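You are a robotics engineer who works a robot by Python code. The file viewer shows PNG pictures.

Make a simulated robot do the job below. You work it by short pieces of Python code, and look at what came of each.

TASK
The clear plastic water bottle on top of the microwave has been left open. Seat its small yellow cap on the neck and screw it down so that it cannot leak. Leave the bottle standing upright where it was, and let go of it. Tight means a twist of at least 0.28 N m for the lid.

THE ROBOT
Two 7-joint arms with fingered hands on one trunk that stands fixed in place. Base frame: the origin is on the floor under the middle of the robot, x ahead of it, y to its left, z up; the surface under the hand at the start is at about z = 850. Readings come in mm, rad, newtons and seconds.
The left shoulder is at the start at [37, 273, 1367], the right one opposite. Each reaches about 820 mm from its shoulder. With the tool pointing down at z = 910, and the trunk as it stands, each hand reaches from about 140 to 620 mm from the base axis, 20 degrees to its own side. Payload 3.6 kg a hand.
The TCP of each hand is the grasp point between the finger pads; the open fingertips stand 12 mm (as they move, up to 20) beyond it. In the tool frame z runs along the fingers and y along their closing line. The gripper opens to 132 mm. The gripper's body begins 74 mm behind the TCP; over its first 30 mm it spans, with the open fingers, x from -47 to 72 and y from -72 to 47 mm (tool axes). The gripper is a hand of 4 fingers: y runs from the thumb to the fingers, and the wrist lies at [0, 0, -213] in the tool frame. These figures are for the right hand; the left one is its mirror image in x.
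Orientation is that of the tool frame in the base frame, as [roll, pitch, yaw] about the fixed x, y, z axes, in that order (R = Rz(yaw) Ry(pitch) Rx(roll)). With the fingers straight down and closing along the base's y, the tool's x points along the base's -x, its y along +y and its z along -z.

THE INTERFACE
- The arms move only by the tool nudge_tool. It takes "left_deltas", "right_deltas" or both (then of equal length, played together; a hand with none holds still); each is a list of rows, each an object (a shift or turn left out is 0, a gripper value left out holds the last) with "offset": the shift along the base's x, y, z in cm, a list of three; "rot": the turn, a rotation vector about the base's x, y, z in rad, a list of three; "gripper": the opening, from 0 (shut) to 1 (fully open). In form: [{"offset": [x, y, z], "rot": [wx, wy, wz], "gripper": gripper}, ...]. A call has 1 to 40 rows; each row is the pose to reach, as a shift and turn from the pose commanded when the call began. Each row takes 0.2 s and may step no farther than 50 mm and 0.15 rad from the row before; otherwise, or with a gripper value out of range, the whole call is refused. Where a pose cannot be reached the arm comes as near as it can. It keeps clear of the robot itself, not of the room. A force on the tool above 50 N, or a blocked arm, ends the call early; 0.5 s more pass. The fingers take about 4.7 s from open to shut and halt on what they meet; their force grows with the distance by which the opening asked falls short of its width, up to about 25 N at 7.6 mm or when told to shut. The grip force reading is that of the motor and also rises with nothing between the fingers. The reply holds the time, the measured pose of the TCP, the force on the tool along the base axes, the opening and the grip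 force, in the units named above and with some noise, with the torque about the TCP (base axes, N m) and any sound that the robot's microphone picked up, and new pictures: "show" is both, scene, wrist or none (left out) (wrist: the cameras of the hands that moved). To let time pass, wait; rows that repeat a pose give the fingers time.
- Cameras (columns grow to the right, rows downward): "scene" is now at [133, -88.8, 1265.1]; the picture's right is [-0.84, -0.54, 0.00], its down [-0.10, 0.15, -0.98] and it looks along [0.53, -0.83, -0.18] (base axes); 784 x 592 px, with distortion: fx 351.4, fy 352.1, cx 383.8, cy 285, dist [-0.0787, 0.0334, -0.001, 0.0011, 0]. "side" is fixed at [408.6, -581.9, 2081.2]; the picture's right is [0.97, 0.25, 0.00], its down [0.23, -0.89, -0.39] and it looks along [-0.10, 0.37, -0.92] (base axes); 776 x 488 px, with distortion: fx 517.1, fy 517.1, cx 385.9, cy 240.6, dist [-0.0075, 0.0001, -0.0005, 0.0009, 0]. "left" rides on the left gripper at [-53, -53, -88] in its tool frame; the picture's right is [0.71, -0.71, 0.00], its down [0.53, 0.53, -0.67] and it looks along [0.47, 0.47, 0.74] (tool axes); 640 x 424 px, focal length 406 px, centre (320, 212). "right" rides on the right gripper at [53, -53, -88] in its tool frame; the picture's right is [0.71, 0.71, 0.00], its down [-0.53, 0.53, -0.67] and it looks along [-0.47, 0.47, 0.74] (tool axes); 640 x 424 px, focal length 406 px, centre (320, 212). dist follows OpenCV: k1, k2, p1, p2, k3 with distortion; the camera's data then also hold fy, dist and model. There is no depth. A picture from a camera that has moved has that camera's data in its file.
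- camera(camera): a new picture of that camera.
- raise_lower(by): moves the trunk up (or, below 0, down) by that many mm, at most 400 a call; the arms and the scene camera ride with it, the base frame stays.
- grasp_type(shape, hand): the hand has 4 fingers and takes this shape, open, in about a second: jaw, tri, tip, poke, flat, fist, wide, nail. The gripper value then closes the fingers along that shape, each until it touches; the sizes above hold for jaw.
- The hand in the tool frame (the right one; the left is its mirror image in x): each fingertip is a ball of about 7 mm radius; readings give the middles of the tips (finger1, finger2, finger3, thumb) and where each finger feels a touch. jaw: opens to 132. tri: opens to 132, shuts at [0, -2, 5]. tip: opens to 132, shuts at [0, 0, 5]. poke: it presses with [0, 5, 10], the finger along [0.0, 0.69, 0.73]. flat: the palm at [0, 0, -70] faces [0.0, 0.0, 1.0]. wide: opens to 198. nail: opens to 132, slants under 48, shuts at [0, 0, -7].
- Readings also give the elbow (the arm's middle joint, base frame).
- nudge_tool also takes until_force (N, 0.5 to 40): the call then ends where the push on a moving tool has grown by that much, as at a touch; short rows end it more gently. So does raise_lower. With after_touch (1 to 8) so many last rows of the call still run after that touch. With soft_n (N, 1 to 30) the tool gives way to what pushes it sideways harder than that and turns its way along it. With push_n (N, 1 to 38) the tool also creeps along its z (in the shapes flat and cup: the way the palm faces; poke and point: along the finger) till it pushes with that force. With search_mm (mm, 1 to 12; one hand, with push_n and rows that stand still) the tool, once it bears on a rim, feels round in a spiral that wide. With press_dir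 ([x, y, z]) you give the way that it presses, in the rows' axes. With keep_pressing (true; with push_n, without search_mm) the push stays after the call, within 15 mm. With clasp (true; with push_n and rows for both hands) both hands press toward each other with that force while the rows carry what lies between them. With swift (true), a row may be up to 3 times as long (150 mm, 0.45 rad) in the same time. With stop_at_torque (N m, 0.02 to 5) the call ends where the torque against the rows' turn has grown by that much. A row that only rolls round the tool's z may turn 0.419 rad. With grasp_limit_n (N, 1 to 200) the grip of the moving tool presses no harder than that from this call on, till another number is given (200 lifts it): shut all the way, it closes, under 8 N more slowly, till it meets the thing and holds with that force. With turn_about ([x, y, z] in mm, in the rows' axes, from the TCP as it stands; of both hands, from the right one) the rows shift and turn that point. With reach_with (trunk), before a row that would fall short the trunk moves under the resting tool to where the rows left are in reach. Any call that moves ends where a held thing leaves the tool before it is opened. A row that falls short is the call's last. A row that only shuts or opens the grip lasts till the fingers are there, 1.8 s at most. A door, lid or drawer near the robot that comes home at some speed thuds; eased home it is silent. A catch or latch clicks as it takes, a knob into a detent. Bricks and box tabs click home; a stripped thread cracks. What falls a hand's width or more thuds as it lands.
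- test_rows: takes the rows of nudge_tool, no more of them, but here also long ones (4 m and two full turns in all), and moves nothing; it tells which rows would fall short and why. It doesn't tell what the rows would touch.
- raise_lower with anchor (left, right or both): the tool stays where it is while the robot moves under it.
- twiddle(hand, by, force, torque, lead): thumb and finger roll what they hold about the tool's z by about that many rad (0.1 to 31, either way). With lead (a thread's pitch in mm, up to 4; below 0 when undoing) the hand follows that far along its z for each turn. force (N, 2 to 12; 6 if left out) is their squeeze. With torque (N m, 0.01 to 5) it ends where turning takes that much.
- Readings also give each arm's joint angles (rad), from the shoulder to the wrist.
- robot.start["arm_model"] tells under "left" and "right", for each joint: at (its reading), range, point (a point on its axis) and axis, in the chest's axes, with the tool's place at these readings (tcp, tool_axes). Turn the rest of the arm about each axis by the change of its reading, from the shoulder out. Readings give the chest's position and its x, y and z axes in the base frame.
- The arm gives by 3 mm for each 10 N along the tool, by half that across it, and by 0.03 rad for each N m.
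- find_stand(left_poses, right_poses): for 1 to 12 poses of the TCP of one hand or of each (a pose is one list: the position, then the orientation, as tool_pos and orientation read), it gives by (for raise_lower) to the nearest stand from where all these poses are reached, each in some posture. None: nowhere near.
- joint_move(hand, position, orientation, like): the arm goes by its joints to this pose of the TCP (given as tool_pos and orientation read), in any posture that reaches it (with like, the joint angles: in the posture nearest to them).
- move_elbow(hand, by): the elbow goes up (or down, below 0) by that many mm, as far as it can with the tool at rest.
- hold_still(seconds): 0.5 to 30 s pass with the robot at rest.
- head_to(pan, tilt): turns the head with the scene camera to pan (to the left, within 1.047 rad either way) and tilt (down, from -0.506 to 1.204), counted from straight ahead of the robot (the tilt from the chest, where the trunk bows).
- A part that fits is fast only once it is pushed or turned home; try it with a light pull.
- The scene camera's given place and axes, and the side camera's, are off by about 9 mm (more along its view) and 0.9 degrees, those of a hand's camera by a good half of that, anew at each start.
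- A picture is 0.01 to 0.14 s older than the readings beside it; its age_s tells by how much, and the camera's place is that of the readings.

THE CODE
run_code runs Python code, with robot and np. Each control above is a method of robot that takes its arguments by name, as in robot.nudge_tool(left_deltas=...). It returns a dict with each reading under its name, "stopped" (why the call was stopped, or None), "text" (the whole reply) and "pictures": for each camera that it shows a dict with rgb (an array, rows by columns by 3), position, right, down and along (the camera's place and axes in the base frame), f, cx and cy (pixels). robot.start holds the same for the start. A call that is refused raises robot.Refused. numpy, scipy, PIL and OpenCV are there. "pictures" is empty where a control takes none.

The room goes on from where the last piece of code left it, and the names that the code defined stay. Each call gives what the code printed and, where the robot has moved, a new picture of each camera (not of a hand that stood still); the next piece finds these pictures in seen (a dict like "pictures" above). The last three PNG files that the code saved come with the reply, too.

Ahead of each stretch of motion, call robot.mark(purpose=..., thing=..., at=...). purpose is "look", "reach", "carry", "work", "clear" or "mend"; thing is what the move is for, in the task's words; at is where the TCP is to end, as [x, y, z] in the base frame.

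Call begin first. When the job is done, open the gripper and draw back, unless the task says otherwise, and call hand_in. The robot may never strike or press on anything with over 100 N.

Request:
begin()

```text
The code runs in /workdir/runs/start0.
t: 0.0
left_tool_pos: [289.8, -21.4, 1467.1]
left_orientation: [3.141, 0.0, -3.142]
left_wrist_force: [-0.7, 0.8, 0.0]
left_moment: [0.0, 0.02, 0.03]
left_gripper_width: 131.9
left_finger_force: 0.0
left_shape: jaw
left_fingertips: [[-72.4, -0.5, 5.4], [0.2, 72.7, 4.6], [74.1, 0.1, 4.6], [-0.1, -73.7, 4.9]]
left_joint angles: [2.199, 0.461, -0.993, 1.377, -0.953, 1.944, 0.058]
left_elbow: [280.4, 240.5, 1562.3]
right_tool_pos: [314.5, -437.7, 1467.7]
right_orientation: [3.139, -0.002, -3.139]
right_wrist_force: [-0.5, -0.4, -0.3]
right_moment: [0.04, 0.01, -0.03]
right_gripper_width: 131.8
right_finger_force: 0.0
right_shape: jaw
right_fingertips: [[72.6, -0.2, 4.4], [-0.6, 72.1, 5.2], [-72.0, 0.4, 5.6], [0.2, -73.7, 5.1]]
right_joint angles: [-0.023, 2.386, 0.428, 1.499, -0.73, 1.892, 1.831]
right_elbow: [49.9, -486.9, 1572.2]
trunk travel left (down, up): [-612.0, 64.0]
chest position: [1.4, 0.7, 1333.7]
chest axes: [[1.0, 0.0004, -0.0017], [-0.0004, 1.0, 0.0001], [0.0017, -0.0001, 1.0]]
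head pan, tilt: [-0.998, 0.185]
at 0 s; pictures: scene, right, left, side
```

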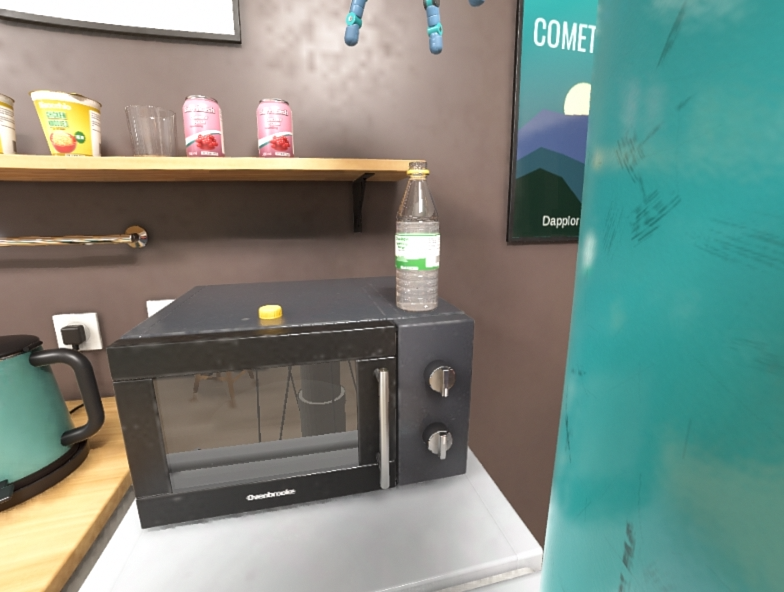

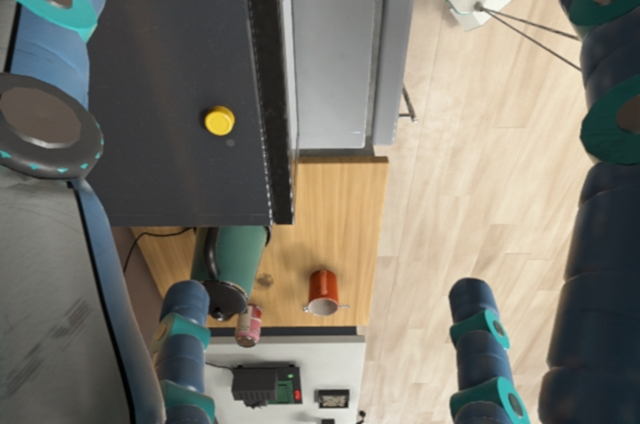

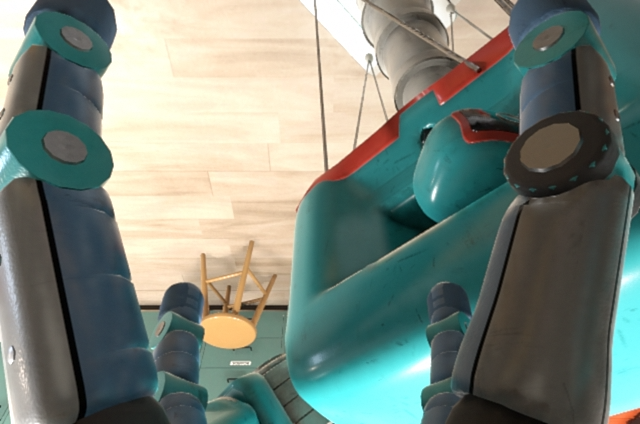

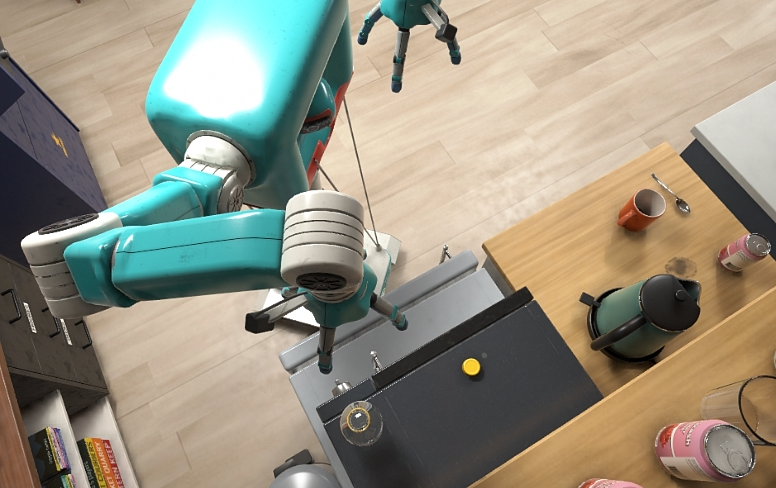

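```python
import cv2, json
from PIL import Image
S=robot.start
print([k for k in S.keys()])
for k,p in S['pictures'].items():
    print(k,{a:(b if a!='rgb' else b.shape) for a,b in p.items()})
print(S['arm_model'])
def crop(p,x0,y0,x1,y1,s,name):
    im=Image.fromarray(p['rgb'][y0:y1,x0:x1]).resize(((x1-x0)*s,(y1-y0)*s),Image.BICUBIC); im.save(name)
P=S['pictures']
crop(P['scene'],370,145,470,325,6,'a.png')
crop(P['side'],320,340,500,460,6,'b.png')
crop(P['scene'],240,290,300,335,12,'c.png')
```

```text
['stopped', 'text', 't', 'left_tool_pos', 'left_orientation', 'left_wrist_force', 'left_moment', 'left_gripper_width', 'left_finger_force', 'left_shape', 'left_fingertips', 'left_joint angles', 'left_elbow', 'right_tool_pos', 'right_orientation', 'right_wrist_force', 'right_moment', 'right_gripper_width', 'right_finger_force', 'right_shape', 'right_fingertips', 'right_joint angles', 'right_elbow', 'trunk travel left (down, up)', 'chest position', 'chest axes', 'head pan, tilt', 'pictures', 'arm_model']
scene {'position': array([ 133. ,  -88.8, 1265.1]), 'right': array([-8.407e-01, -5.415e-01,  5.000e-04]), 'down': array([-0.1004,  0.155 , -0.9828]), 'along': array([ 0.5321, -0.8263, -0.1846]), 'f': 351.4, 'cx': 383.8, 'cy': 285.0, 'fy': 352.1, 'dist': array([-0.0787,  0.0334, -0.001 ,  0.0011,  0.    ]), 'model': 'radial', 'age_s': 0.035, 'rgb': (592, 784, 3)}
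right {'position': array([ 258.7, -491.6, 1557.3]), 'right': array([-0.7078,  0.7064,  0.002 ]), 'down': array([0.5262, 0.5255, 0.6685]), 'along': array([ 0.4711,  0.4743, -0.7437]), 'f': 406.0, 'cx': 320.0, 'cy': 212.0, 'age_s': 0.026, 'rgb': (424, 640, 3)}
left {'position': array([ 342.7,  -77.3, 1555.2]), 'right': array([-7.064e-01, -7.079e-01, -1.000e-04]), 'down': array([-0.5269,  0.5257,  0.6678]), 'along': array([-0.4726,  0.4718, -0.7443]), 'f': 406.0, 'cx': 320.0, 'cy': 212.0, 'age_s': 0.038, 'rgb': (424, 640, 3)}
side {'position': array([ 408.6, -581.9, 2081.2]), 'right': array([0.9672, 0.254 , 0.    ]), 'down': array([ 0.2342, -0.8919, -0.3868]), 'along': array([-0.0983,  0.3741, -0.9222]), 'f': 517.1, 'cx': 385.9, 'cy': 240.6, 'fy': 517.1, 'dist': array([-0.0075,  0.0001, -0.0005,  0.0009,  0.    ]), 'model': 'radial', 'age_s': 0.048, 'rgb': (488, 776, 3)}
{'left': {'at': [2.19894, 0.46059, -0.99274, 1.37637, -0.95312, 1.94395, 0.05742], 'range': [[-1.15192, 2.96706], [-0.40143, 2.56563], [-2.56563, 2.56563], [0.03491, 2.51327], [-2.86234, 2.86234], [-2.00713, 2.00713], [-3.00197, 3.00197]], 'point': [[19.2, 214.7, 1.5], [35.4, 273.3, 32.0], [110.2, 271.5, 88.3], [278.3, 239.9, 227.2], [297.3, 159.1, 276.6], [286.6, -23.0, 348.0], [286.8, -23.0, 293.0]], 'axis': [[0.0002, -0.9554, -0.2955], [-0.5882, -0.2391, 0.7726], [-0.7983, 0.0186, -0.602], [0.5634, -0.3302, -0.7573], [0.0546, 0.9295, -0.3647], [0.9983, -0.0575, 0.0029], [-0.0029, 0.0004, 1.0]], 'slides': [False, False, False, False, False, False, False], 'tcp': [287.2, -23.1, 135.1], 'tool_axes': [[-1.0, 0.0, -0.0029], [0.0, 1.0, -0.0004], [0.0029, -0.0004, -1.0]]}, 'right': {'at': [-0.02286, 2.38639, 0.42761, 1.49837, -0.7292, 1.89159, 1.83155], 'range': [[-1.15192, 2.96706], [-0.40143, 2.56563], [-2.56563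, 2.56563], [0.03491, 2.51327], [-2.86234, 2.86234], [-2.00713, 2.00713], [-3.00197, 3.00197]], 'point': [[19.2, -214.5, 1.5], [18.7, -282.5, 1.5], [19.7, -346.7, 69.7], [48.9, -487.8, 236.4], [131.7, -485.7, 286.2], [311.1, -437.7, 348.2], [311.2, -437.6, 293.2]], 'axis': [[-0.0002, -0.9553, 0.2956], [-0.9998, 0.0068, 0.0213], [0.0108, -0.6855, 0.728], [-0.3968, 0.6653, 0.6324], [0.9162, 0.2454, 0.3167], [-0.2589, 0.9659, 0.0005], [0.0013, 0.0009, -1.0]], 'slides': [False, False, False, False, False, False, False], 'tcp': [311.4, -437.5, 135.3], 'tool_axes': [[-1.0, -0.0011, -0.0013], [-0.0011, 1.0, 0.0009], [0.0013, 0.0009, -1.0]]}}
at 0 s; pictures: a.png, b.png, c.png
```

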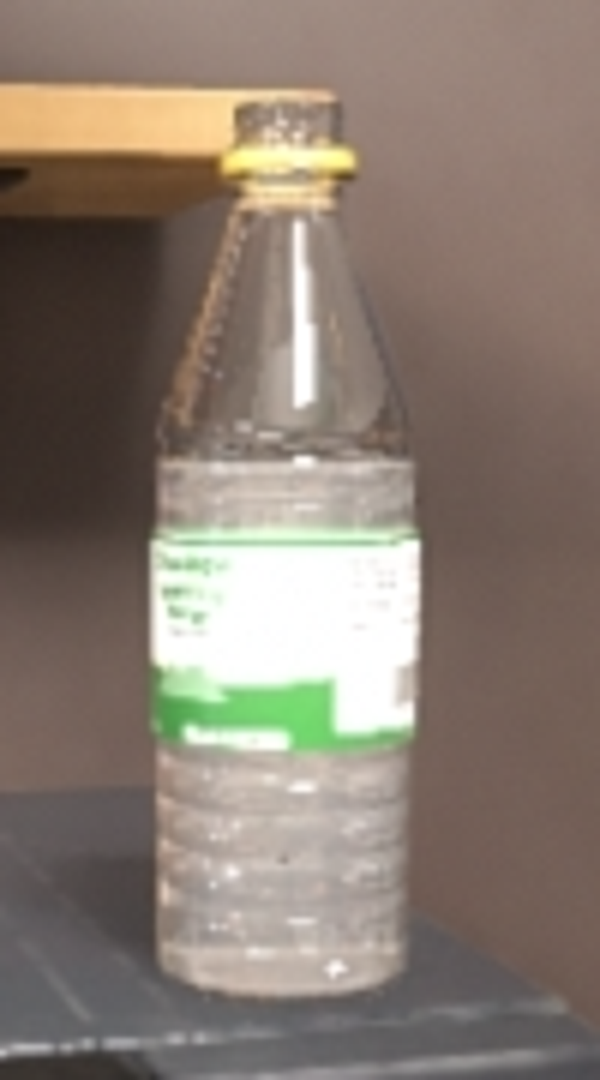

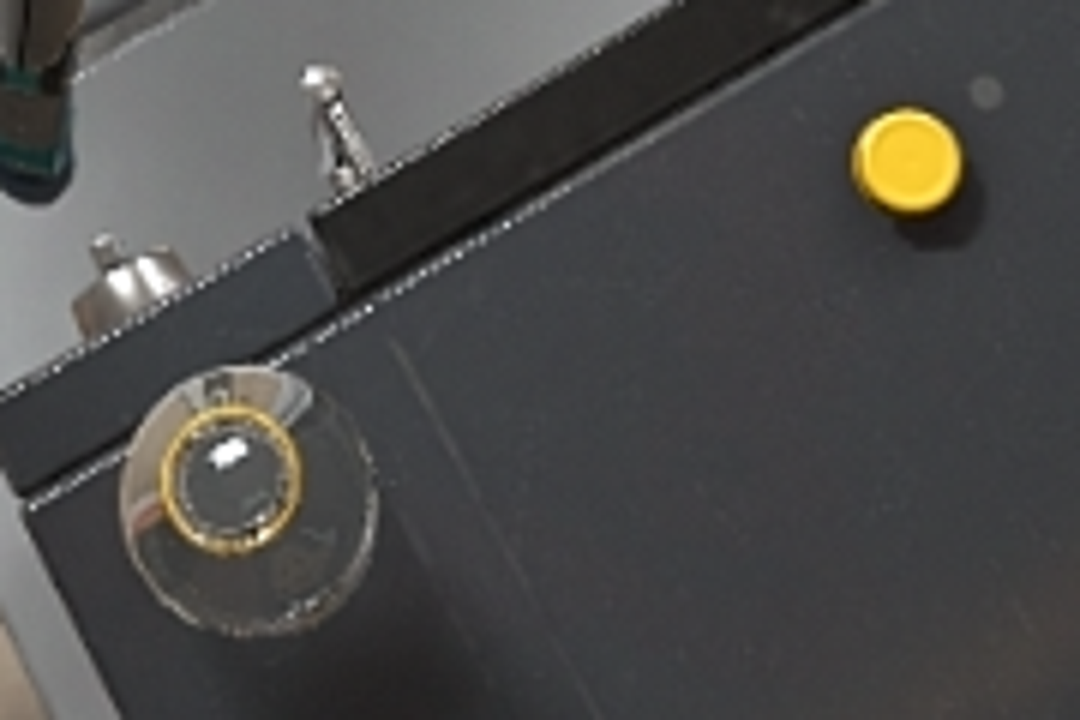

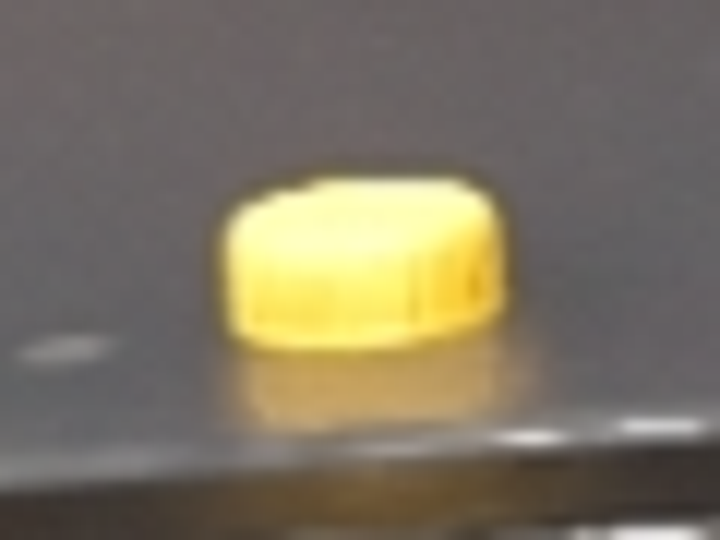

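```python
def ray(p,u,v):
    K=np.array([[p['f'],0,p['cx']],[0,p.get('fy',p['f']),p['cy']],[0,0,1]])
    d=p.get('dist',None)
    x=cv2.undistortPoints(np.array([[[u,v]]],float),K,None if d is None else np.array(d))[0,0]
    r=np.array(p['along'])+x[0]*np.array(p['right'])+x[1]*np.array(p['down'])
    return np.array(p['position'],float),r/np.linalg.norm(r)
def proj(p,X):
    X=np.atleast_2d(np.array(X,float))-p['position']
    R=np.array([p['right'],p['down'],p['along']])
    K=np.array([[p['f'],0,p['cx']],[0,p.get('fy',p['f']),p['cy']],[0,0,1]])
    d=p.get('dist',np.zeros(5))
    return cv2.projectPoints((R@X.T).T,np.zeros(3),np.zeros(3),K,np.array(d,float))[0][:,0]
def tri(rs):
    A=np.zeros((3,3));b=np.zeros(3)
    for o,d in rs:
        M=np.eye(3)-np.outer(d,d);A+=M;b+=M@o
    X=np.linalg.solve(A,b)
    return X,[round(float(np.linalg.norm(np.cross(X-o,d))),1) for o,d in rs]
def atz(p,u,v,z):
    o,d=ray(p,u,v);return o+d*(z-o[2])/d[2]
crop(P['right'],190,95,250,150,12,'a.png')
print('cap',tri([ray(P['scene'],269.9,307.6),ray(P['side'],471,365.8),ray(P['right'],220,121)]))
print('cap',tri([ray(P['scene'],269.9,307.6),ray(P['side'],471,365.8)]))
print('cap',tri([ray(P['scene'],269.9,307.6),ray(P['right'],220,121)]))
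print('ring',tri([ray(P['scene'],417.8,172),ray(P['side'],358.2,419.3)]))
from scipy.spatial.transform import Rotation as Rot
def toolR(r,h): return Rot.from_euler('xyz',r[h+'_orientation']).as_matrix()
def tipsW(r,h): return np.array(r[h+'_tool_pos'])+(toolR(r,h)@np.array(r[h+'_fingertips']).T).T
for h in ['right','left']:
    T=tipsW(S,h); print(T); 
    for c in ['scene','side',h]: print(h,c,proj(P[c],T).round(1).tolist())
crop(P['scene'],330,0,500,70,6,'b.png')
crop(P['side'],300,280,420,390,8,'c.png')
```

```text
cap (array([ 514.42008634, -399.69747718, 1141.00084887]), [6.8, 4.0, 10.5])
cap (array([ 517.66240661, -397.05448683, 1145.27422584]), [1.0, 1.0])
cap (array([ 511.9443545 , -400.70280056, 1141.53793297]), [8.6, 8.6])
ring (array([ 363.58658297, -542.936776  , 1330.05792821]), [4.7, 4.7])
[[ 241.89207718 -438.07683991 1463.44470496]
 [ 314.90300628 -365.58547331 1462.68575762]
 [ 386.48734147 -437.09884245 1461.95706718]
 [ 314.48046242 -511.38682809 1462.40934937]]
right scene [[490.5, 0.9], [380.7, -14.1], [362.5, 43.5], [447.6, 52.9]]
right side [[285.2, 298.4], [358.0, 259.7], [398.6, 327.3], [323.6, 372.1]]
right right [[550.4, 9.8], [447.2, 296.4], [185.1, 295.2], [71.0, 5.5]]
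[[ 362.19979162  -21.92629142 1461.69970462]
 [ 289.62961521   51.30278888 1462.54308672]
 [ 215.70004799  -21.26708945 1462.50006007]
 [ 289.86997975  -95.09711767 1462.15632229]]
left scene [[-907955.0, -818691.7], [9730.3, 8763.2], [10898.8, 19332.0], [-13176.3, -22005.2]]
left side [[450.0, 62.4], [414.9, 17.7], [357.4, 42.8], [391.9, 90.1]]
left left [[71.4, 7.3], [179.5, 300.4], [450.7, 302.0], [556.2, 5.5]]
at 0 s; pictures: a.png, b.png, c.png
```

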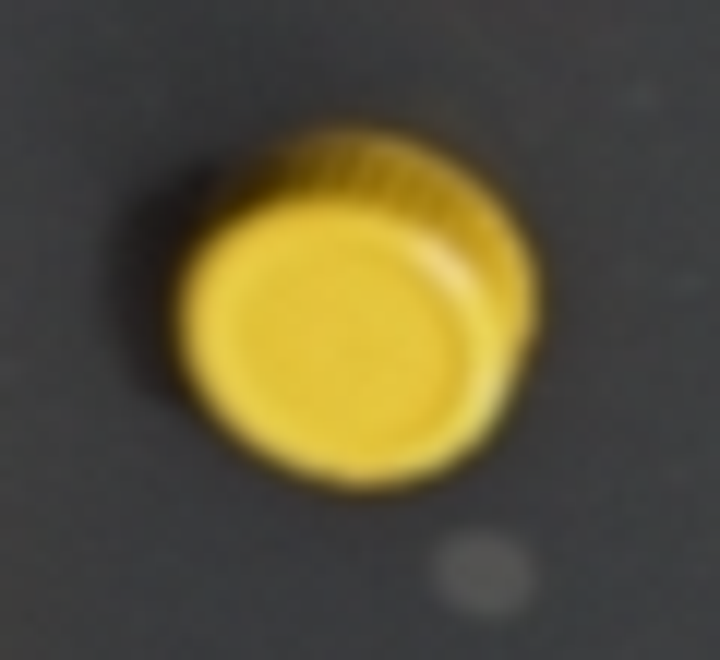

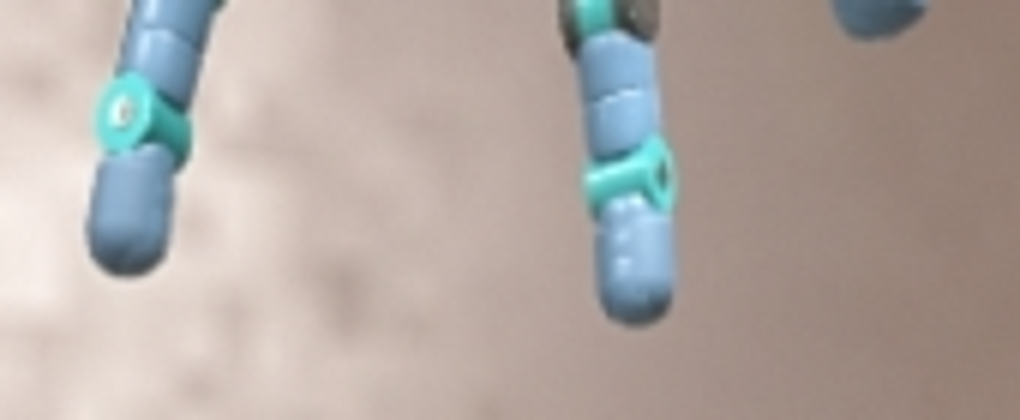

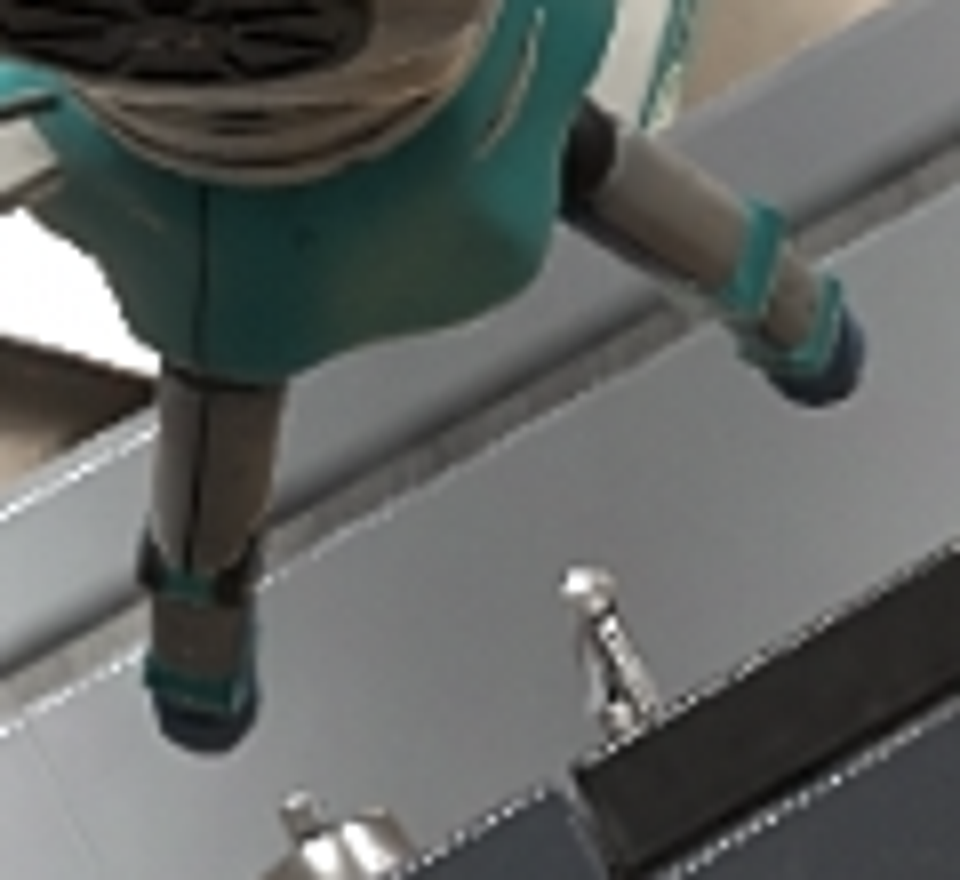

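```python
def frame(z,xhint):
    z=np.array(z,float);z/=np.linalg.norm(z);x=np.array(xhint,float);x-=z*(x@z);x/=np.linalg.norm(x);return np.c_[x,np.cross(z,x),z]
def rpy(R): return Rot.from_matrix(R).as_euler('xyz').tolist()
for pos in [(358,-548,1230),(350,-520,1230),(340,-490,1230),(420,-470,1230),(450,-430,1230),(480,-400,1230),(400,-430,1250),(330,-460,1260),(330,-440,1260)]:
    d=np.array(pos)-np.array([37,273,1367.]);
    out=[]
    for dz in (0,1):
        dd=d.copy();dd[2]*=dz
        R=frame(dd,[0,0,1])
        try: r=robot.find_stand(left_poses=[list(pos)+rpy(R)]); out.append(r['text'])
        except Exception as e: out.append(str(e))
    print(pos,np.linalg.norm(d).round(),out)
```

```text
solution.py:74: UserWarning: Gimbal lock detected. Setting third angle to zero since it is not possible to uniquely determine all angles.
(358, -548, 1230) 892.0 ['by: None', 'by: None']
(350, -520, 1230) 863.0 ['by: None', 'by: None']
(340, -490, 1230) 832.0 ['by: None', 'by: None']
(420, -470, 1230) 847.0 ['by: None', 'by: None']
(450, -430, 1230) 827.0 ['by: None', 'by: None']
(480, -400, 1230) 817.0 ['by: None', 'by: None']
(400, -430, 1250) 800.0 ['by: None', 'by: None']
(330, -460, 1260) 797.0 ['by: None', 'by: None']
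(330, -440, 1260) 778.0 ['by: None', 'by: None']
at 0 s; pictures: scene, side
```

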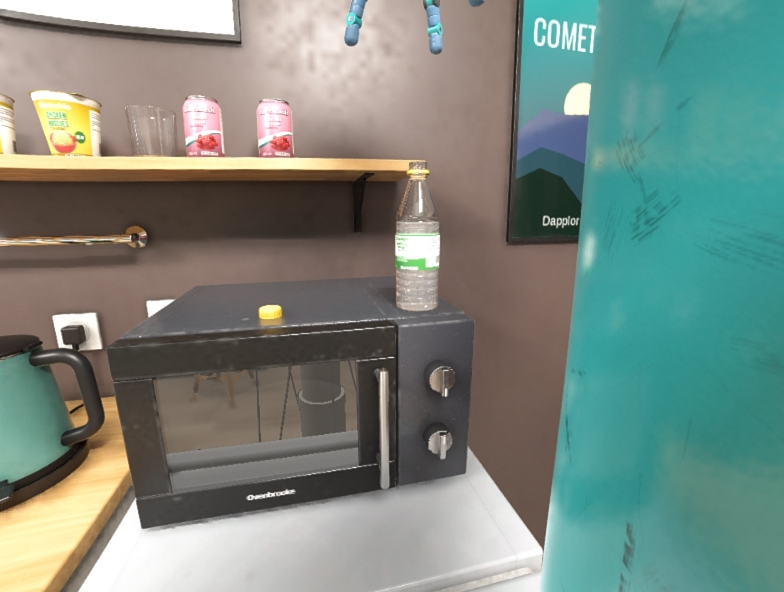

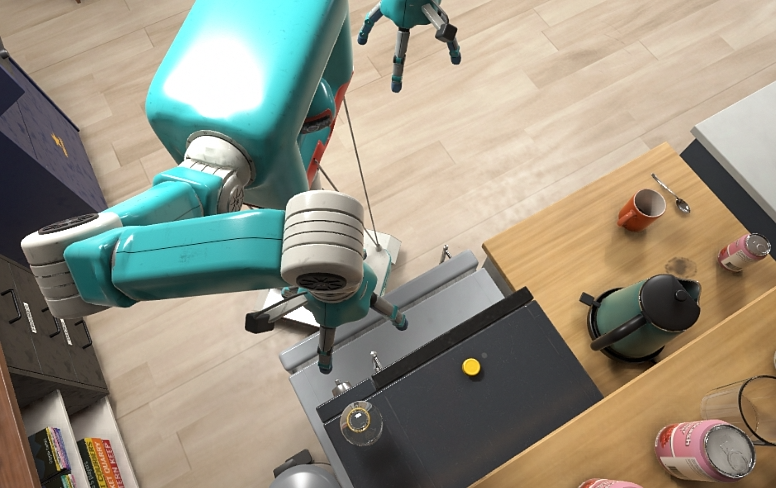

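```python
import warnings; warnings.filterwarnings('ignore')
from scipy.optimize import least_squares
AM=S['arm_model']; CH=np.array(S['chest position']); CA=np.array(S['chest axes']).T
def fk(h,q,ch=None):
    ch=CH if ch is None else ch
    m=AM[h];R=np.eye(3);t=np.zeros(3);pts=[]
    for i in range(7):
        a=np.array(m['axis'][i]);p=np.array(m['point'][i])
        pts.append(R@p+t)
        Ri=Rot.from_rotvec(a/np.linalg.norm(a)*(q[i]-m['at'][i])).as_matrix()
        t=t+R@(p-Ri@p);R=R@Ri
    tcp=R@np.array(m['tcp'])+t;Rt=R@np.array(m['tool_axes']).T
    return CA@tcp+ch,CA@Rt,(CA@np.array(pts).T).T+ch
def ik(h,pos,R,q0,ch=None,w=200):
    lo,hi=np.array(AM[h]['range']).T
    q0=np.clip(q0,lo+.04,hi-.04)
    def f(q):
        p,Rt,_=fk(h,q,ch)
        return np.r_[p-pos,w*Rot.from_matrix(Rt@R.T).as_rotvec(),0.3*(q-q0)]
    s=least_squares(f,q0,bounds=(lo+.03,hi-.03))
    return s.x,np.linalg.norm(s.fun[:3]),np.linalg.norm(s.fun[3:6])/max(w,1e-9)
print(fk('left',S['left_joint angles'])[0],fk('right',S['right_joint angles'])[0])
for pos in [(358,-548,1230),(480,-400,1230),(450,-350,1230),(400,-350,1250),(400,-300,1250),(350,-300,1250),(350,-250,1250)]:
    q,e,_=ik('left',np.array(pos),np.eye(3),np.array([1.4,0,-1.4,.6,0,0,0]),w=0)
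    p,R,pts=fk('left',q)
    print(pos,round(e,1),q.round(2),R[:,2].round(2),pts[3].round())
# microwave top corners, shelf
for n,(a,b) in {'front-left':((109,346),(526,287)),'front-right':((475,319),(316,407))}.items():
    print(n,tri([ray(P['scene'],*a),ray(P['side'],*b)]))
for a in [(195,286),(395,277)]: print('back',atz(P['scene'],*a,1130))
print('can top',tri([ray(P['scene'],201,96),ray(P['side'],730,449)]))
for z in (1340,1360,1380):
    print(z,'shelf side',atz(P['side'],480,480,z).round(),atz(P['side'],775,287,z).round(),'scene',atz(P['scene'],408,160,z).round(),atz(P['scene'],0,155,z).round())
```

```text
[ 288.82711984  -22.14033994 1468.26911982] [ 313.11522119 -436.77259778 1468.28319564]
(358, -548, 1230) 116.6 [ 1.93 -0.37 -1.57  0.82 -0.   -0.1   0.29] [ 0.17 -0.96 -0.23] [ 251.   45. 1372.]
(480, -400, 1230) 14.1 [ 1.75 -0.37 -1.57  0.56 -0.   -0.1   0.64] [ 0.42 -0.89 -0.2 ] [ 263.   57. 1331.]
(450, -350, 1230) 0.0 [ 1.51 -0.16 -1.33  0.85  0.    0.13 -0.  ] [ 0.16 -0.98 -0.11] [ 307.  124. 1294.]
(400, -350, 1250) 0.0 [ 1.5  -0.12 -1.31  0.97  0.01  0.22 -0.  ] [-0.01 -1.   -0.06] [ 314.  137. 1295.]
(400, -300, 1250) 0.0 [ 1.44  0.04 -1.32  1.12  0.01  0.35 -0.  ] [-0.12 -0.99 -0.03] [ 333.  184. 1290.]
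(350, -300, 1250) 0.0 [ 1.42  0.04 -1.33  1.2   0.01  0.41 -0.  ] [-0.25 -0.97 -0.01] [ 332.  185. 1285.]
(350, -250, 1250) 0.0 [ 1.38  0.17 -1.34  1.3   0.01  0.53 -0.  ] [-0.33 -0.94  0.01] [ 342.  227. 1282.]
front-left (array([ 591.67232414, -222.67542428, 1127.47101493]), [2.4, 2.4])
front-right (array([ 271.94233657, -533.88247396, 1134.8311549 ]), [2.5, 2.5])
back [ 847.10280283 -468.2745051  1130.        ]
back [ 555.63616068 -794.11046434 1130.        ]
can top (array([ 768.29895618, -474.43789833, 1483.79922733]), [7.0, 7.0])
1340 shelf side [ 534. -578. 1340.] [ 914. -206. 1340.] scene [ 361. -500. 1340.] [ 727. -192. 1340.]
1360 shelf side [ 531. -578. 1360.] [ 900. -216. 1360.] scene [ 422. -610. 1360.] [ 886. -219. 1360.]
1380 shelf side [ 527. -578. 1380.] [ 887. -226. 1380.] scene [ 483. -720. 1380.] [1044. -247. 1380.]
at 0 s; pictures: none, as the robot has not moved
```

```python
def shot(c,n=4):
    rs=[robot.camera(camera=c) for _ in range(n)]
    p=dict(rs[-1]['pictures'][c]);p['rgb']=np.mean([r['pictures'][c]['rgb'] for r in rs],0).round().astype(np.uint8)
    return p,rs
V0={c:shot(c)[0] for c in ['scene','side','right']}
p,rs=shot('scene',1);print(rs[0]['text'])
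for c in V0: print(c,V0[c]['position'],V0[c]['along'])
def smooth(t): return t*t*(3-2*t)
def rows_from(offs,rots,grips=None):
    out=[]
    for i,(o,w) in enumerate(zip(offs,rots)):
        d={'offset':(np.array(o)/10).tolist(),'rot':[float(x) for x in w]}
        if grips is not None and grips[i] is not None: d['gripper']=float(grips[i])
        out.append(d)
    return out
p0=np.array(S['right_tool_pos']);tgt=np.array([511,-404,1215.])
N=20;t=np.arange(1,N+1)/N
offs=[np.r_[(tgt-p0)[:2]*smooth(min(1,x*1.3)),(tgt-p0)[2]*smooth(x)] for x in t]
rots=[[0,0,2.7*x] for x in t]
rows1=rows_from(offs,rots,[1-0.55*min(1,x*1.4) for x in t])
print(robot.test_rows(right_deltas=rows1))
print(proj(P['side'],P['right']['position']), atz(P['side'],245,325,1570),atz(P['side'],245,325,1600))
crop(V0['side'],345,0,475,105,8,'a.png')
crop(V0['side'],230,170,430,390,5,'b.png')
crop(V0['right'],140,260,540,360,3,'c.png')
```

```text
taken
scene [ 133.   -88.8 1265.1] [ 0.5321 -0.8263 -0.1846]
side [ 408.6 -581.9 2081.2] [-0.0983  0.3741 -0.9222]
right [ 258.7 -491.6 1557.3] [ 0.4711  0.4743 -0.7437]
{'stopped': None, 'text': 'right hand would fall short: row 13, 14, 15, 16, 17, 18, 19, 20 (row 13: joint 1, 2 at its end (1 is at the shoulder); short by 11.0 mm and 0.07 rad; another posture of the arm reaches the last pose; with reach_with the robot looks for a place from which the rows are in reach)\nright fingertips at the last pose, as now bent (base frame): [[574.0, -435.0, 1211.0], [478.0, -469.0, 1211.0], [444.0, -373.0, 1211.0], [540.0, -338.0, 1211.0]]', 'right hand would fall short': 'row 13, 14, 15, 16, 17, 18, 19, 20 (row 13: joint 1, 2 at its end (1 is at the shoulder); short by 11.0 mm and 0.07 rad; another posture of the arm reaches the last pose; with reach_with the robot looks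 for a place from which the rows are in reach)', 'right fingertips at the last pose, as now bent (base frame)': [[574.0, -435.0, 1211.0], [478.0, -469.0, 1211.0], [444.0, -373.0, 1211.0], [540.0, -338.0, 1211.0]], 'pictures': {}}
[[267.37076033 325.09754929]] [ 240.51737266 -499.44777655 1570.        ] [ 250.38137661 -504.28652205 1600.        ]
at 0 s; pictures: scene, side, a.png, b.png, c.png
```

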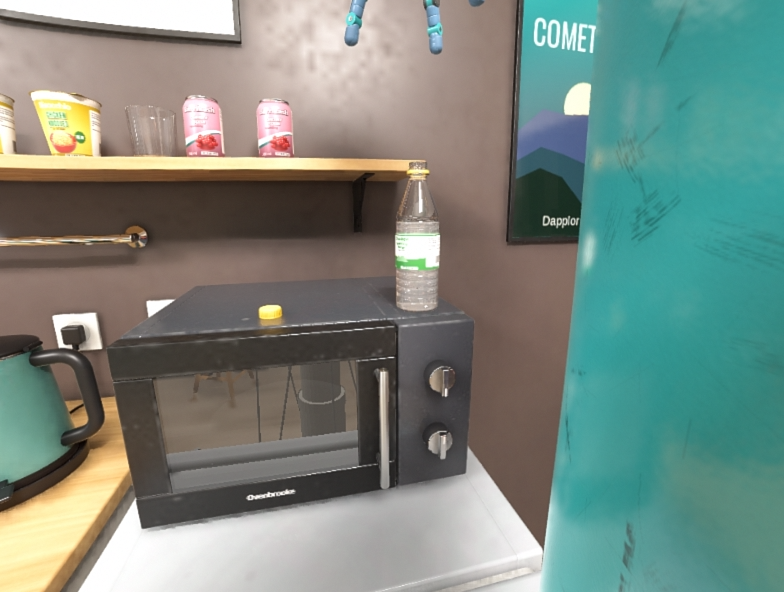

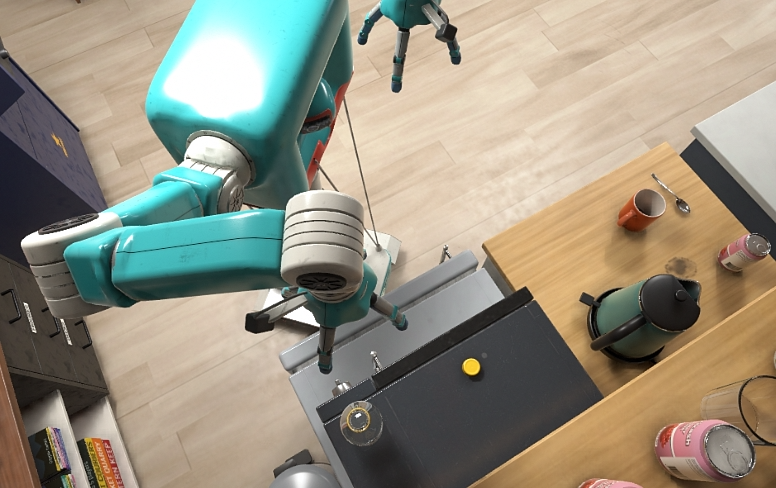

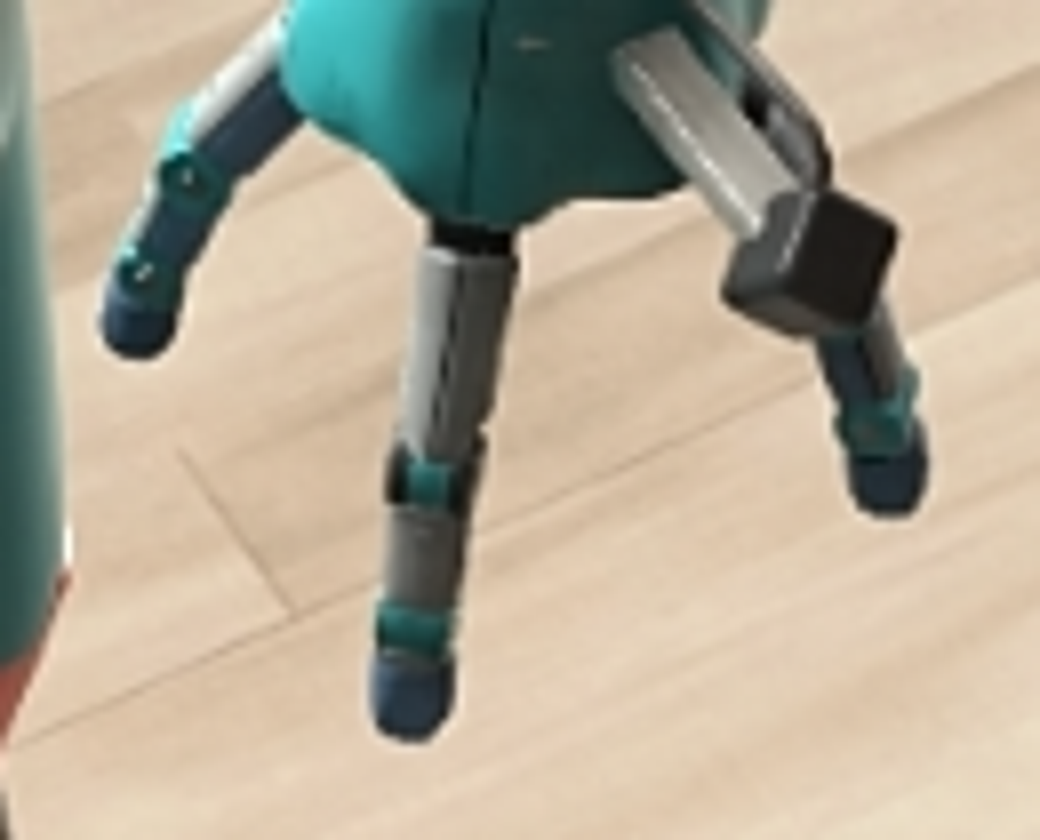

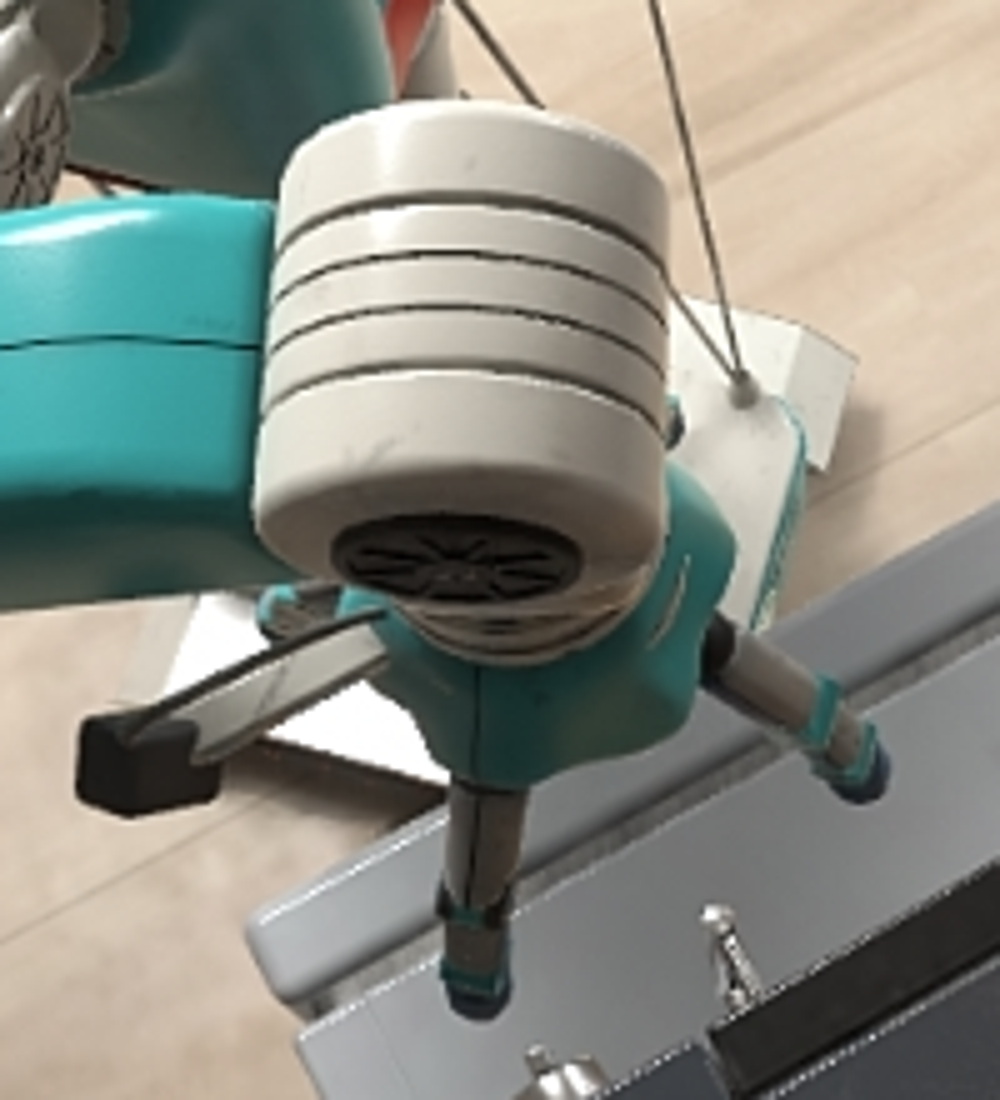

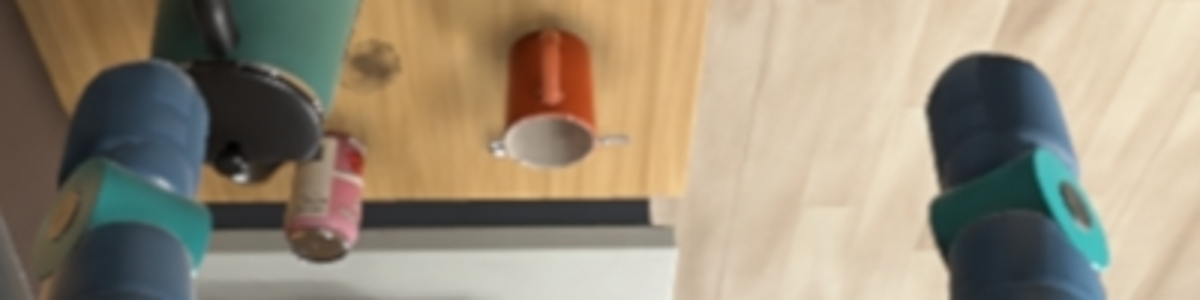

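```python
R0=np.diag([-1.,1,-1])
def Rz(a): return Rot.from_rotvec([0,0,a]).as_matrix()
rng=np.random.default_rng(0)
lo,hi=np.array(AM['right']['range']).T
def sols(pos,R,n=60,ch=None):
    out=[]
    for _ in range(n):
        q,e,er=ik('right',np.array(pos,float),R,rng.uniform(lo,hi),ch)
        if e<1 and er<.01: out.append(q)
    return sorted(out,key=lambda q:(q[5]>0,q[0]))
for name,pos,yaw in [('cap',(511,-404,1138),2.7),('neck',(355,-548,1350),4.2)]:
    print(name)
    for q in sols(pos,Rz(yaw)@R0,50): print(q.round(2),fk('right',q)[2][3].round())
```

```text
cap
[ 0.86  0.91 -0.39  1.43  1.12 -1.98  2.42] [ 253. -486. 1249.]
[ 1.12  1.17 -0.96  1.45  1.52 -1.64  2.51] [ 244. -515. 1334.]
[ 1.55  1.24 -1.67  1.45  1.84 -1.31  2.47] [ 247. -503. 1417.]
[ 1.6   1.24 -1.74  1.45  1.87 -1.28  2.46] [ 248. -500. 1424.]
[ 1.61 -0.13  1.77  1.45 -1.47 -1.65  0.99] [ 336. -174. 1331.]
[ 1.68  1.23 -1.88  1.45  1.94 -1.23  2.44] [ 250. -494. 1438.]
[ 2.03  0.16  2.54  1.44 -2.09 -1.11  1.11] [ 328. -212. 1467.]
[ 2.03  0.16  2.54  1.44 -2.09 -1.11  1.11] [ 328. -212. 1467.]
[ 0.86  0.91 -0.39  1.43 -2.02  1.98 -0.72] [ 253. -486. 1249.]
[ 0.86  0.91 -0.39  1.43 -2.02  1.98 -0.72] [ 253. -486. 1249.]
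[ 0.86  0.91 -0.39  1.43 -2.02  1.98 -0.72] [ 253. -486. 1249.]
[ 0.88  0.95 -0.45  1.43 -1.96  1.94 -0.71] [ 251. -492. 1258.]
[ 1.17  1.19 -1.05  1.45 -1.58  1.59 -0.63] [ 244. -516. 1345.]
[ 1.24  1.21 -1.18  1.45 -1.52  1.53 -0.63] [ 244. -515. 1361.]
[ 1.29 -0.11  1.26  1.45  2.03  1.98 -2.05] [ 328. -204. 1249.]
[ 1.29 -0.11  1.26  1.45  2.03  1.98 -2.05] [ 328. -204. 1249.]
[ 1.35  1.24 -1.35  1.45 -1.44  1.45 -0.64] [ 245. -513. 1382.]
[ 1.38  1.24 -1.4   1.45 -1.42  1.43 -0.64] [ 245. -512. 1387.]
[ 1.46  1.25 -1.52  1.45 -1.37  1.38 -0.65] [ 246. -509. 1401.]
[ 1.56 -0.14  1.68  1.45  1.73  1.71 -2.14] [ 336. -177. 1316.]
[ 1.61  1.24 -1.76  1.45 -1.26  1.28 -0.68] [ 248. -500. 1426.]
[ 1.69  1.23 -1.89  1.45 -1.2   1.22 -0.7 ] [ 250. -493. 1439.]
[ 1.75  1.21 -1.99  1.45 -1.14  1.18 -0.72] [ 252. -487. 1451.]
[ 1.94  0.04  2.33  1.44  1.26  1.26 -2.11] [ 333. -190. 1430.]
[ 2.02  1.04 -2.51  1.44 -0.76  0.95 -0.91] [ 266. -438. 1502.]
[ 2.03  0.16  2.54  1.44  1.05  1.11 -2.03] [ 328. -212. 1467.]
[ 2.03  0.16  2.54  1.44  1.05  1.11 -2.03] [ 328. -212. 1467.]
[ 2.03  0.16  2.54  1.44  1.05  1.11 -2.03] [ 328. -212. 1467.]
[ 2.03  0.16  2.54  1.44  1.05  1.11 -2.03] [ 328. -212. 1467.]
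[ 2.03  1.03 -2.54  1.44 -0.74  0.94 -0.92] [ 267. -435. 1504.]
neck
[-0.61  2.09  0.85  1.43  2.03 -1.8   0.61] [  76. -549. 1486.]
[-0.46  2.11  0.66  1.44  2.07 -1.76  0.59] [  74. -545. 1495.]
[-0.32  2.16  0.46  1.45  2.13 -1.71  0.56] [  71. -538. 1507.]
[-0.17  2.54 -0.15  1.46  2.58 -1.42  0.28] [  78. -465. 1582.]
[-0.15  2.39  0.01  1.46  2.4  -1.51  0.4 ] [  70. -496. 1558.]
[ 1.22  1.78 -0.78  1.56  1.86 -1.98  0.71] [  93. -572. 1441.]
[ 1.22  1.78 -0.78  1.56  1.86 -1.98  0.71] [  93. -572. 1441.]
[ 1.22  1.78 -0.78  1.56  1.86 -1.98  0.71] [  93. -572. 1441.]
[ 1.81  0.32  1.45  1.58 -1.83 -1.98 -1.12] [ 342. -285. 1442.]
[ 1.81  0.32  1.45  1.58 -1.83 -1.98 -1.12] [ 342. -285. 1442.]
[ 1.88  0.31  1.54  1.58 -1.89 -1.9  -1.09] [ 336. -278. 1462.]
[ 1.9   1.82 -1.56  1.58  1.91 -1.88  0.68] [  83. -566. 1467.]
[ 2.14  0.34  1.82  1.58 -2.13 -1.63 -0.96] [ 304. -265. 1530.]
[ 2.33  0.42  2.05  1.57 -2.34 -1.44 -0.82] [ 266. -273. 1580.]
[ 2.52  0.55  2.26  1.57 -2.6  -1.29 -0.62] [ 222. -297. 1618.]
[ 2.64  0.67  2.41  1.56 -2.83 -1.21 -0.44] [ 186. -326. 1638.]
[ 2.74  1.75 -2.54  1.55  1.98 -1.75  0.62] [  72. -553. 1501.]
[-0.17  2.54 -0.15  1.46 -0.56  1.42 -2.87] [  78. -465. 1582.]
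[-0.16  2.34  0.08  1.46 -0.8   1.55 -2.7 ] [  69. -506. 1548.]
[ 1.22  1.78 -0.78  1.56 -1.28  1.98 -2.43] [  93. -572. 1441.]
[ 1.22  1.78 -0.78  1.56 -1.28  1.98 -2.43] [  93. -572. 1442.]
[ 1.55  1.81 -1.17  1.57 -1.25  1.92 -2.45] [  87. -569. 1456.]
[ 1.75  1.82 -1.39  1.58 -1.24  1.9  -2.46] [  84. -567. 1462.]
[1.81 0.32 1.45 1.58 1.31 1.98 2.02] [ 342. -285. 1442.]
[1.81 0.32 1.45 1.58 1.31 1.98 2.02] [ 342. -285. 1442.]
[1.81 0.32 1.45 1.58 1.31 1.98 2.02] [ 342. -285. 1442.]
[1.81 0.32 1.45 1.58 1.31 1.98 2.02] [ 342. -285. 1442.]
[ 1.83  1.82 -1.48  1.58 -1.24  1.89 -2.46] [  83. -566. 1464.]
[ 1.88  1.82 -1.53  1.58 -1.24  1.88 -2.46] [  83. -566. 1466.]
[1.92 0.31 1.58 1.58 1.21 1.85 2.07] [ 332. -274. 1473.]
[ 2.15  1.82 -1.83  1.58 -1.23  1.85 -2.47] [  80. -563. 1474.]
[ 2.23  1.81 -1.92  1.58 -1.22  1.84 -2.48] [  79. -562. 1476.]
[ 2.36  1.81 -2.07  1.57 -1.21  1.82 -2.48] [  78. -561. 1481.]
at 0 s; pictures: none, as the robot has not moved
```

```python
BOT=np.array([355,-548.])
def body_pts(q,op=73):
    p,R,pts=fk('right',q);L=[]
    for t in np.linspace(0,1,8): L+= [(pts[1]*(1-t)+pts[3]*t,55),(pts[3]*(1-t)+pts[5]*t,50)]
    for z in (-213,-170,-130,-95): L.append((p+R@[0,0,z],50))
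    for d in ([1,0],[0,1],[-1,0],[0,-1]):
        L.append((p+R@[op*d[0],op*d[1],5],8));L.append((p+R@[70*d[0],70*d[1],-35],12))
    L.append((p+R@[60,-60,-98],20))
    return L
def clear(q,op=73):
    L=body_pts(q,op);n=np.array([-.70,.714])
    cb=min(np.hypot(np.linalg.norm(c[:2]-BOT),max(0,c[2]-1320))-r-33 for c,r in L)
    cs=min(np.hypot(max(0,(c[:2]-[531,-578])@n),max(0,abs(c[2]-1352)-12))-r for c,r in L)
    cl=min(np.linalg.norm(c[:2]-[290,-21])-r-100 for c,r in L)
    return round(cb),round(cs),round(cl)
q0=np.array(S['right_joint angles'])
for pos,yaw,like in [((505,-398,1240),2.7,[1.7,1.3,-1.8,1.45,-1.2,1.4,-.7]),((505,-398,1240),2.7,[1.3,1.3,-1.1,1.45,-1.4,1.6,-.7]),((490,-380,1400),2.0,[1.9,1.3,-1.8,1.45,-1.2,1.6,-.7])]:
    q1,e,er=ik('right',np.array(pos,float),Rz(yaw)@R0,np.array(like));print(pos,q1.round(2),round(e,1),er)
    for t in np.linspace(0,1,11):
        q=q0+(q1-q0)*t;p,R,pts=fk('right',q);print('  ',p.round(),R[:,2].round(2),pts[3].round(),clear(q))
```

```text
(505, -398, 1240) [ 1.81  1.28 -1.75  1.44 -1.17  1.47 -0.69] 0.0 2.148872135679547e-07
   [ 313. -437. 1468.] [-0.  0. -1.] [  51. -487. 1570.] (113, 216, 220)
   [ 310. -485. 1453.] [ 0.07  0.08 -0.99] [  32. -515. 1545.] (87, 172, 218)
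   [ 314. -521. 1425.] [ 0.12  0.16 -0.98] [  25. -539. 1515.] (61, 128, 215)
   [ 327. -542. 1388.] [ 0.14  0.24 -0.96] [  30. -558. 1484.] (36, 91, 212)
   [ 348. -546. 1349.] [ 0.14  0.3  -0.94] [  47. -571. 1456.] (26, 66, 210)
   [ 376. -534. 1311.] [ 0.12  0.35 -0.93] [  74. -577. 1434.] (-1, 33, 207)
   [ 406. -510. 1279.] [ 0.07  0.36 -0.93] [ 107. -575. 1420.] (-18, 15, 205)
   [ 436. -478. 1255.] [ 0.03  0.33 -0.94] [ 143. -566. 1417.] (7, 15, 203)
   [ 462. -445. 1240.] [-0.01  0.26 -0.97] [ 179. -548. 1424.] (33, 31, 202)
   [ 485. -417. 1235.] [-0.02  0.15 -0.99] [ 210. -525. 1442.] (55, 57, 201)
   [ 505. -398. 1240.] [ 0.  0. -1.] [ 233. -496. 1469.] (88, 91, 201)
(505, -398, 1240) [ 1.41  1.25 -1.12  1.44 -1.44  1.73 -0.62] 0.0 5.336965990863633e-07
   [ 313. -437. 1468.] [-0.  0. -1.] [  51. -487. 1570.] (113, 216, 220)
   [ 310. -483. 1455.] [ 0.06  0.06 -1.  ] [  36. -514. 1545.] (90, 175, 218)
   [ 311. -519. 1431.] [ 0.1   0.11 -0.99] [  30. -538. 1516.] (69, 134, 216)
   [ 320. -543. 1400.] [ 0.11  0.16 -0.98] [  35. -557. 1485.] (48, 97, 214)
   [ 337. -554. 1364.] [ 0.11  0.21 -0.97] [  49. -571. 1455.] (33, 73, 212)
   [ 360. -550. 1329.] [ 0.09  0.24 -0.97] [  72. -578. 1429.] (21, 49, 210)
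   [ 389. -535. 1297.] [ 0.06  0.25 -0.97] [ 102. -579. 1408.] (-8, 17, 208)
   [ 420. -509. 1271.] [ 0.03  0.24 -0.97] [ 136. -572. 1394.] (-20, 9, 206)
   [ 450. -475. 1253.] [ 0.    0.19 -0.98] [ 173. -558. 1389.] (4, 20, 205)
   [ 479. -437. 1242.] [-0.01  0.11 -0.99] [ 210. -538. 1392.] (28, 49, 203)
   [ 505. -398. 1240.] [ 0.  0. -1.] [ 243. -510. 1403.] (42, 91, 202)
(490, -380, 1400) [ 2.13  1.21 -1.79  1.21 -1.04  1.79 -0.05] 0.0 1.5715972680543964e-06
   [ 313. -437. 1468.] [-0.  0. -1.] [  51. -487. 1570.] (113, 216, 220)
   [ 304. -486. 1463.] [ 0.08  0.11 -0.99] [  29. -516. 1543.] (98, 182, 217)
   [ 303. -521. 1443.] [ 0.13  0.21 -0.97] [  22. -541. 1512.] (78, 144, 214)
   [ 315. -540. 1415.] [ 0.15  0.31 -0.94] [  30. -561. 1480.] (51, 109, 211)
   [ 338. -541. 1385.] [ 0.14  0.4  -0.91] [  53. -572. 1453.] (28, 83, 208)
   [ 369. -526. 1361.] [ 0.1   0.45 -0.89] [  85. -575. 1436.] (1, 63, 205)
   [ 402. -498. 1346.] [ 0.05  0.45 -0.89] [ 123. -568. 1431.] (-30, 41, 203)
   [ 433. -464. 1341.] [-0.01  0.41 -0.91] [ 161. -552. 1440.] (20, 37, 202)
   [ 458. -429. 1348.] [-0.04  0.32 -0.95] [ 193. -528. 1462.] (72, 55, 201)
   [ 478. -400. 1368.] [-0.04  0.18 -0.98] [ 215. -496. 1495.] (108, 91, 201)
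   [ 490. -380. 1400.] [ 0.  0. -1.] [ 223. -460. 1535.] (130, 98, 201)
at 0 s; pictures: none, as the robot has not moved
```

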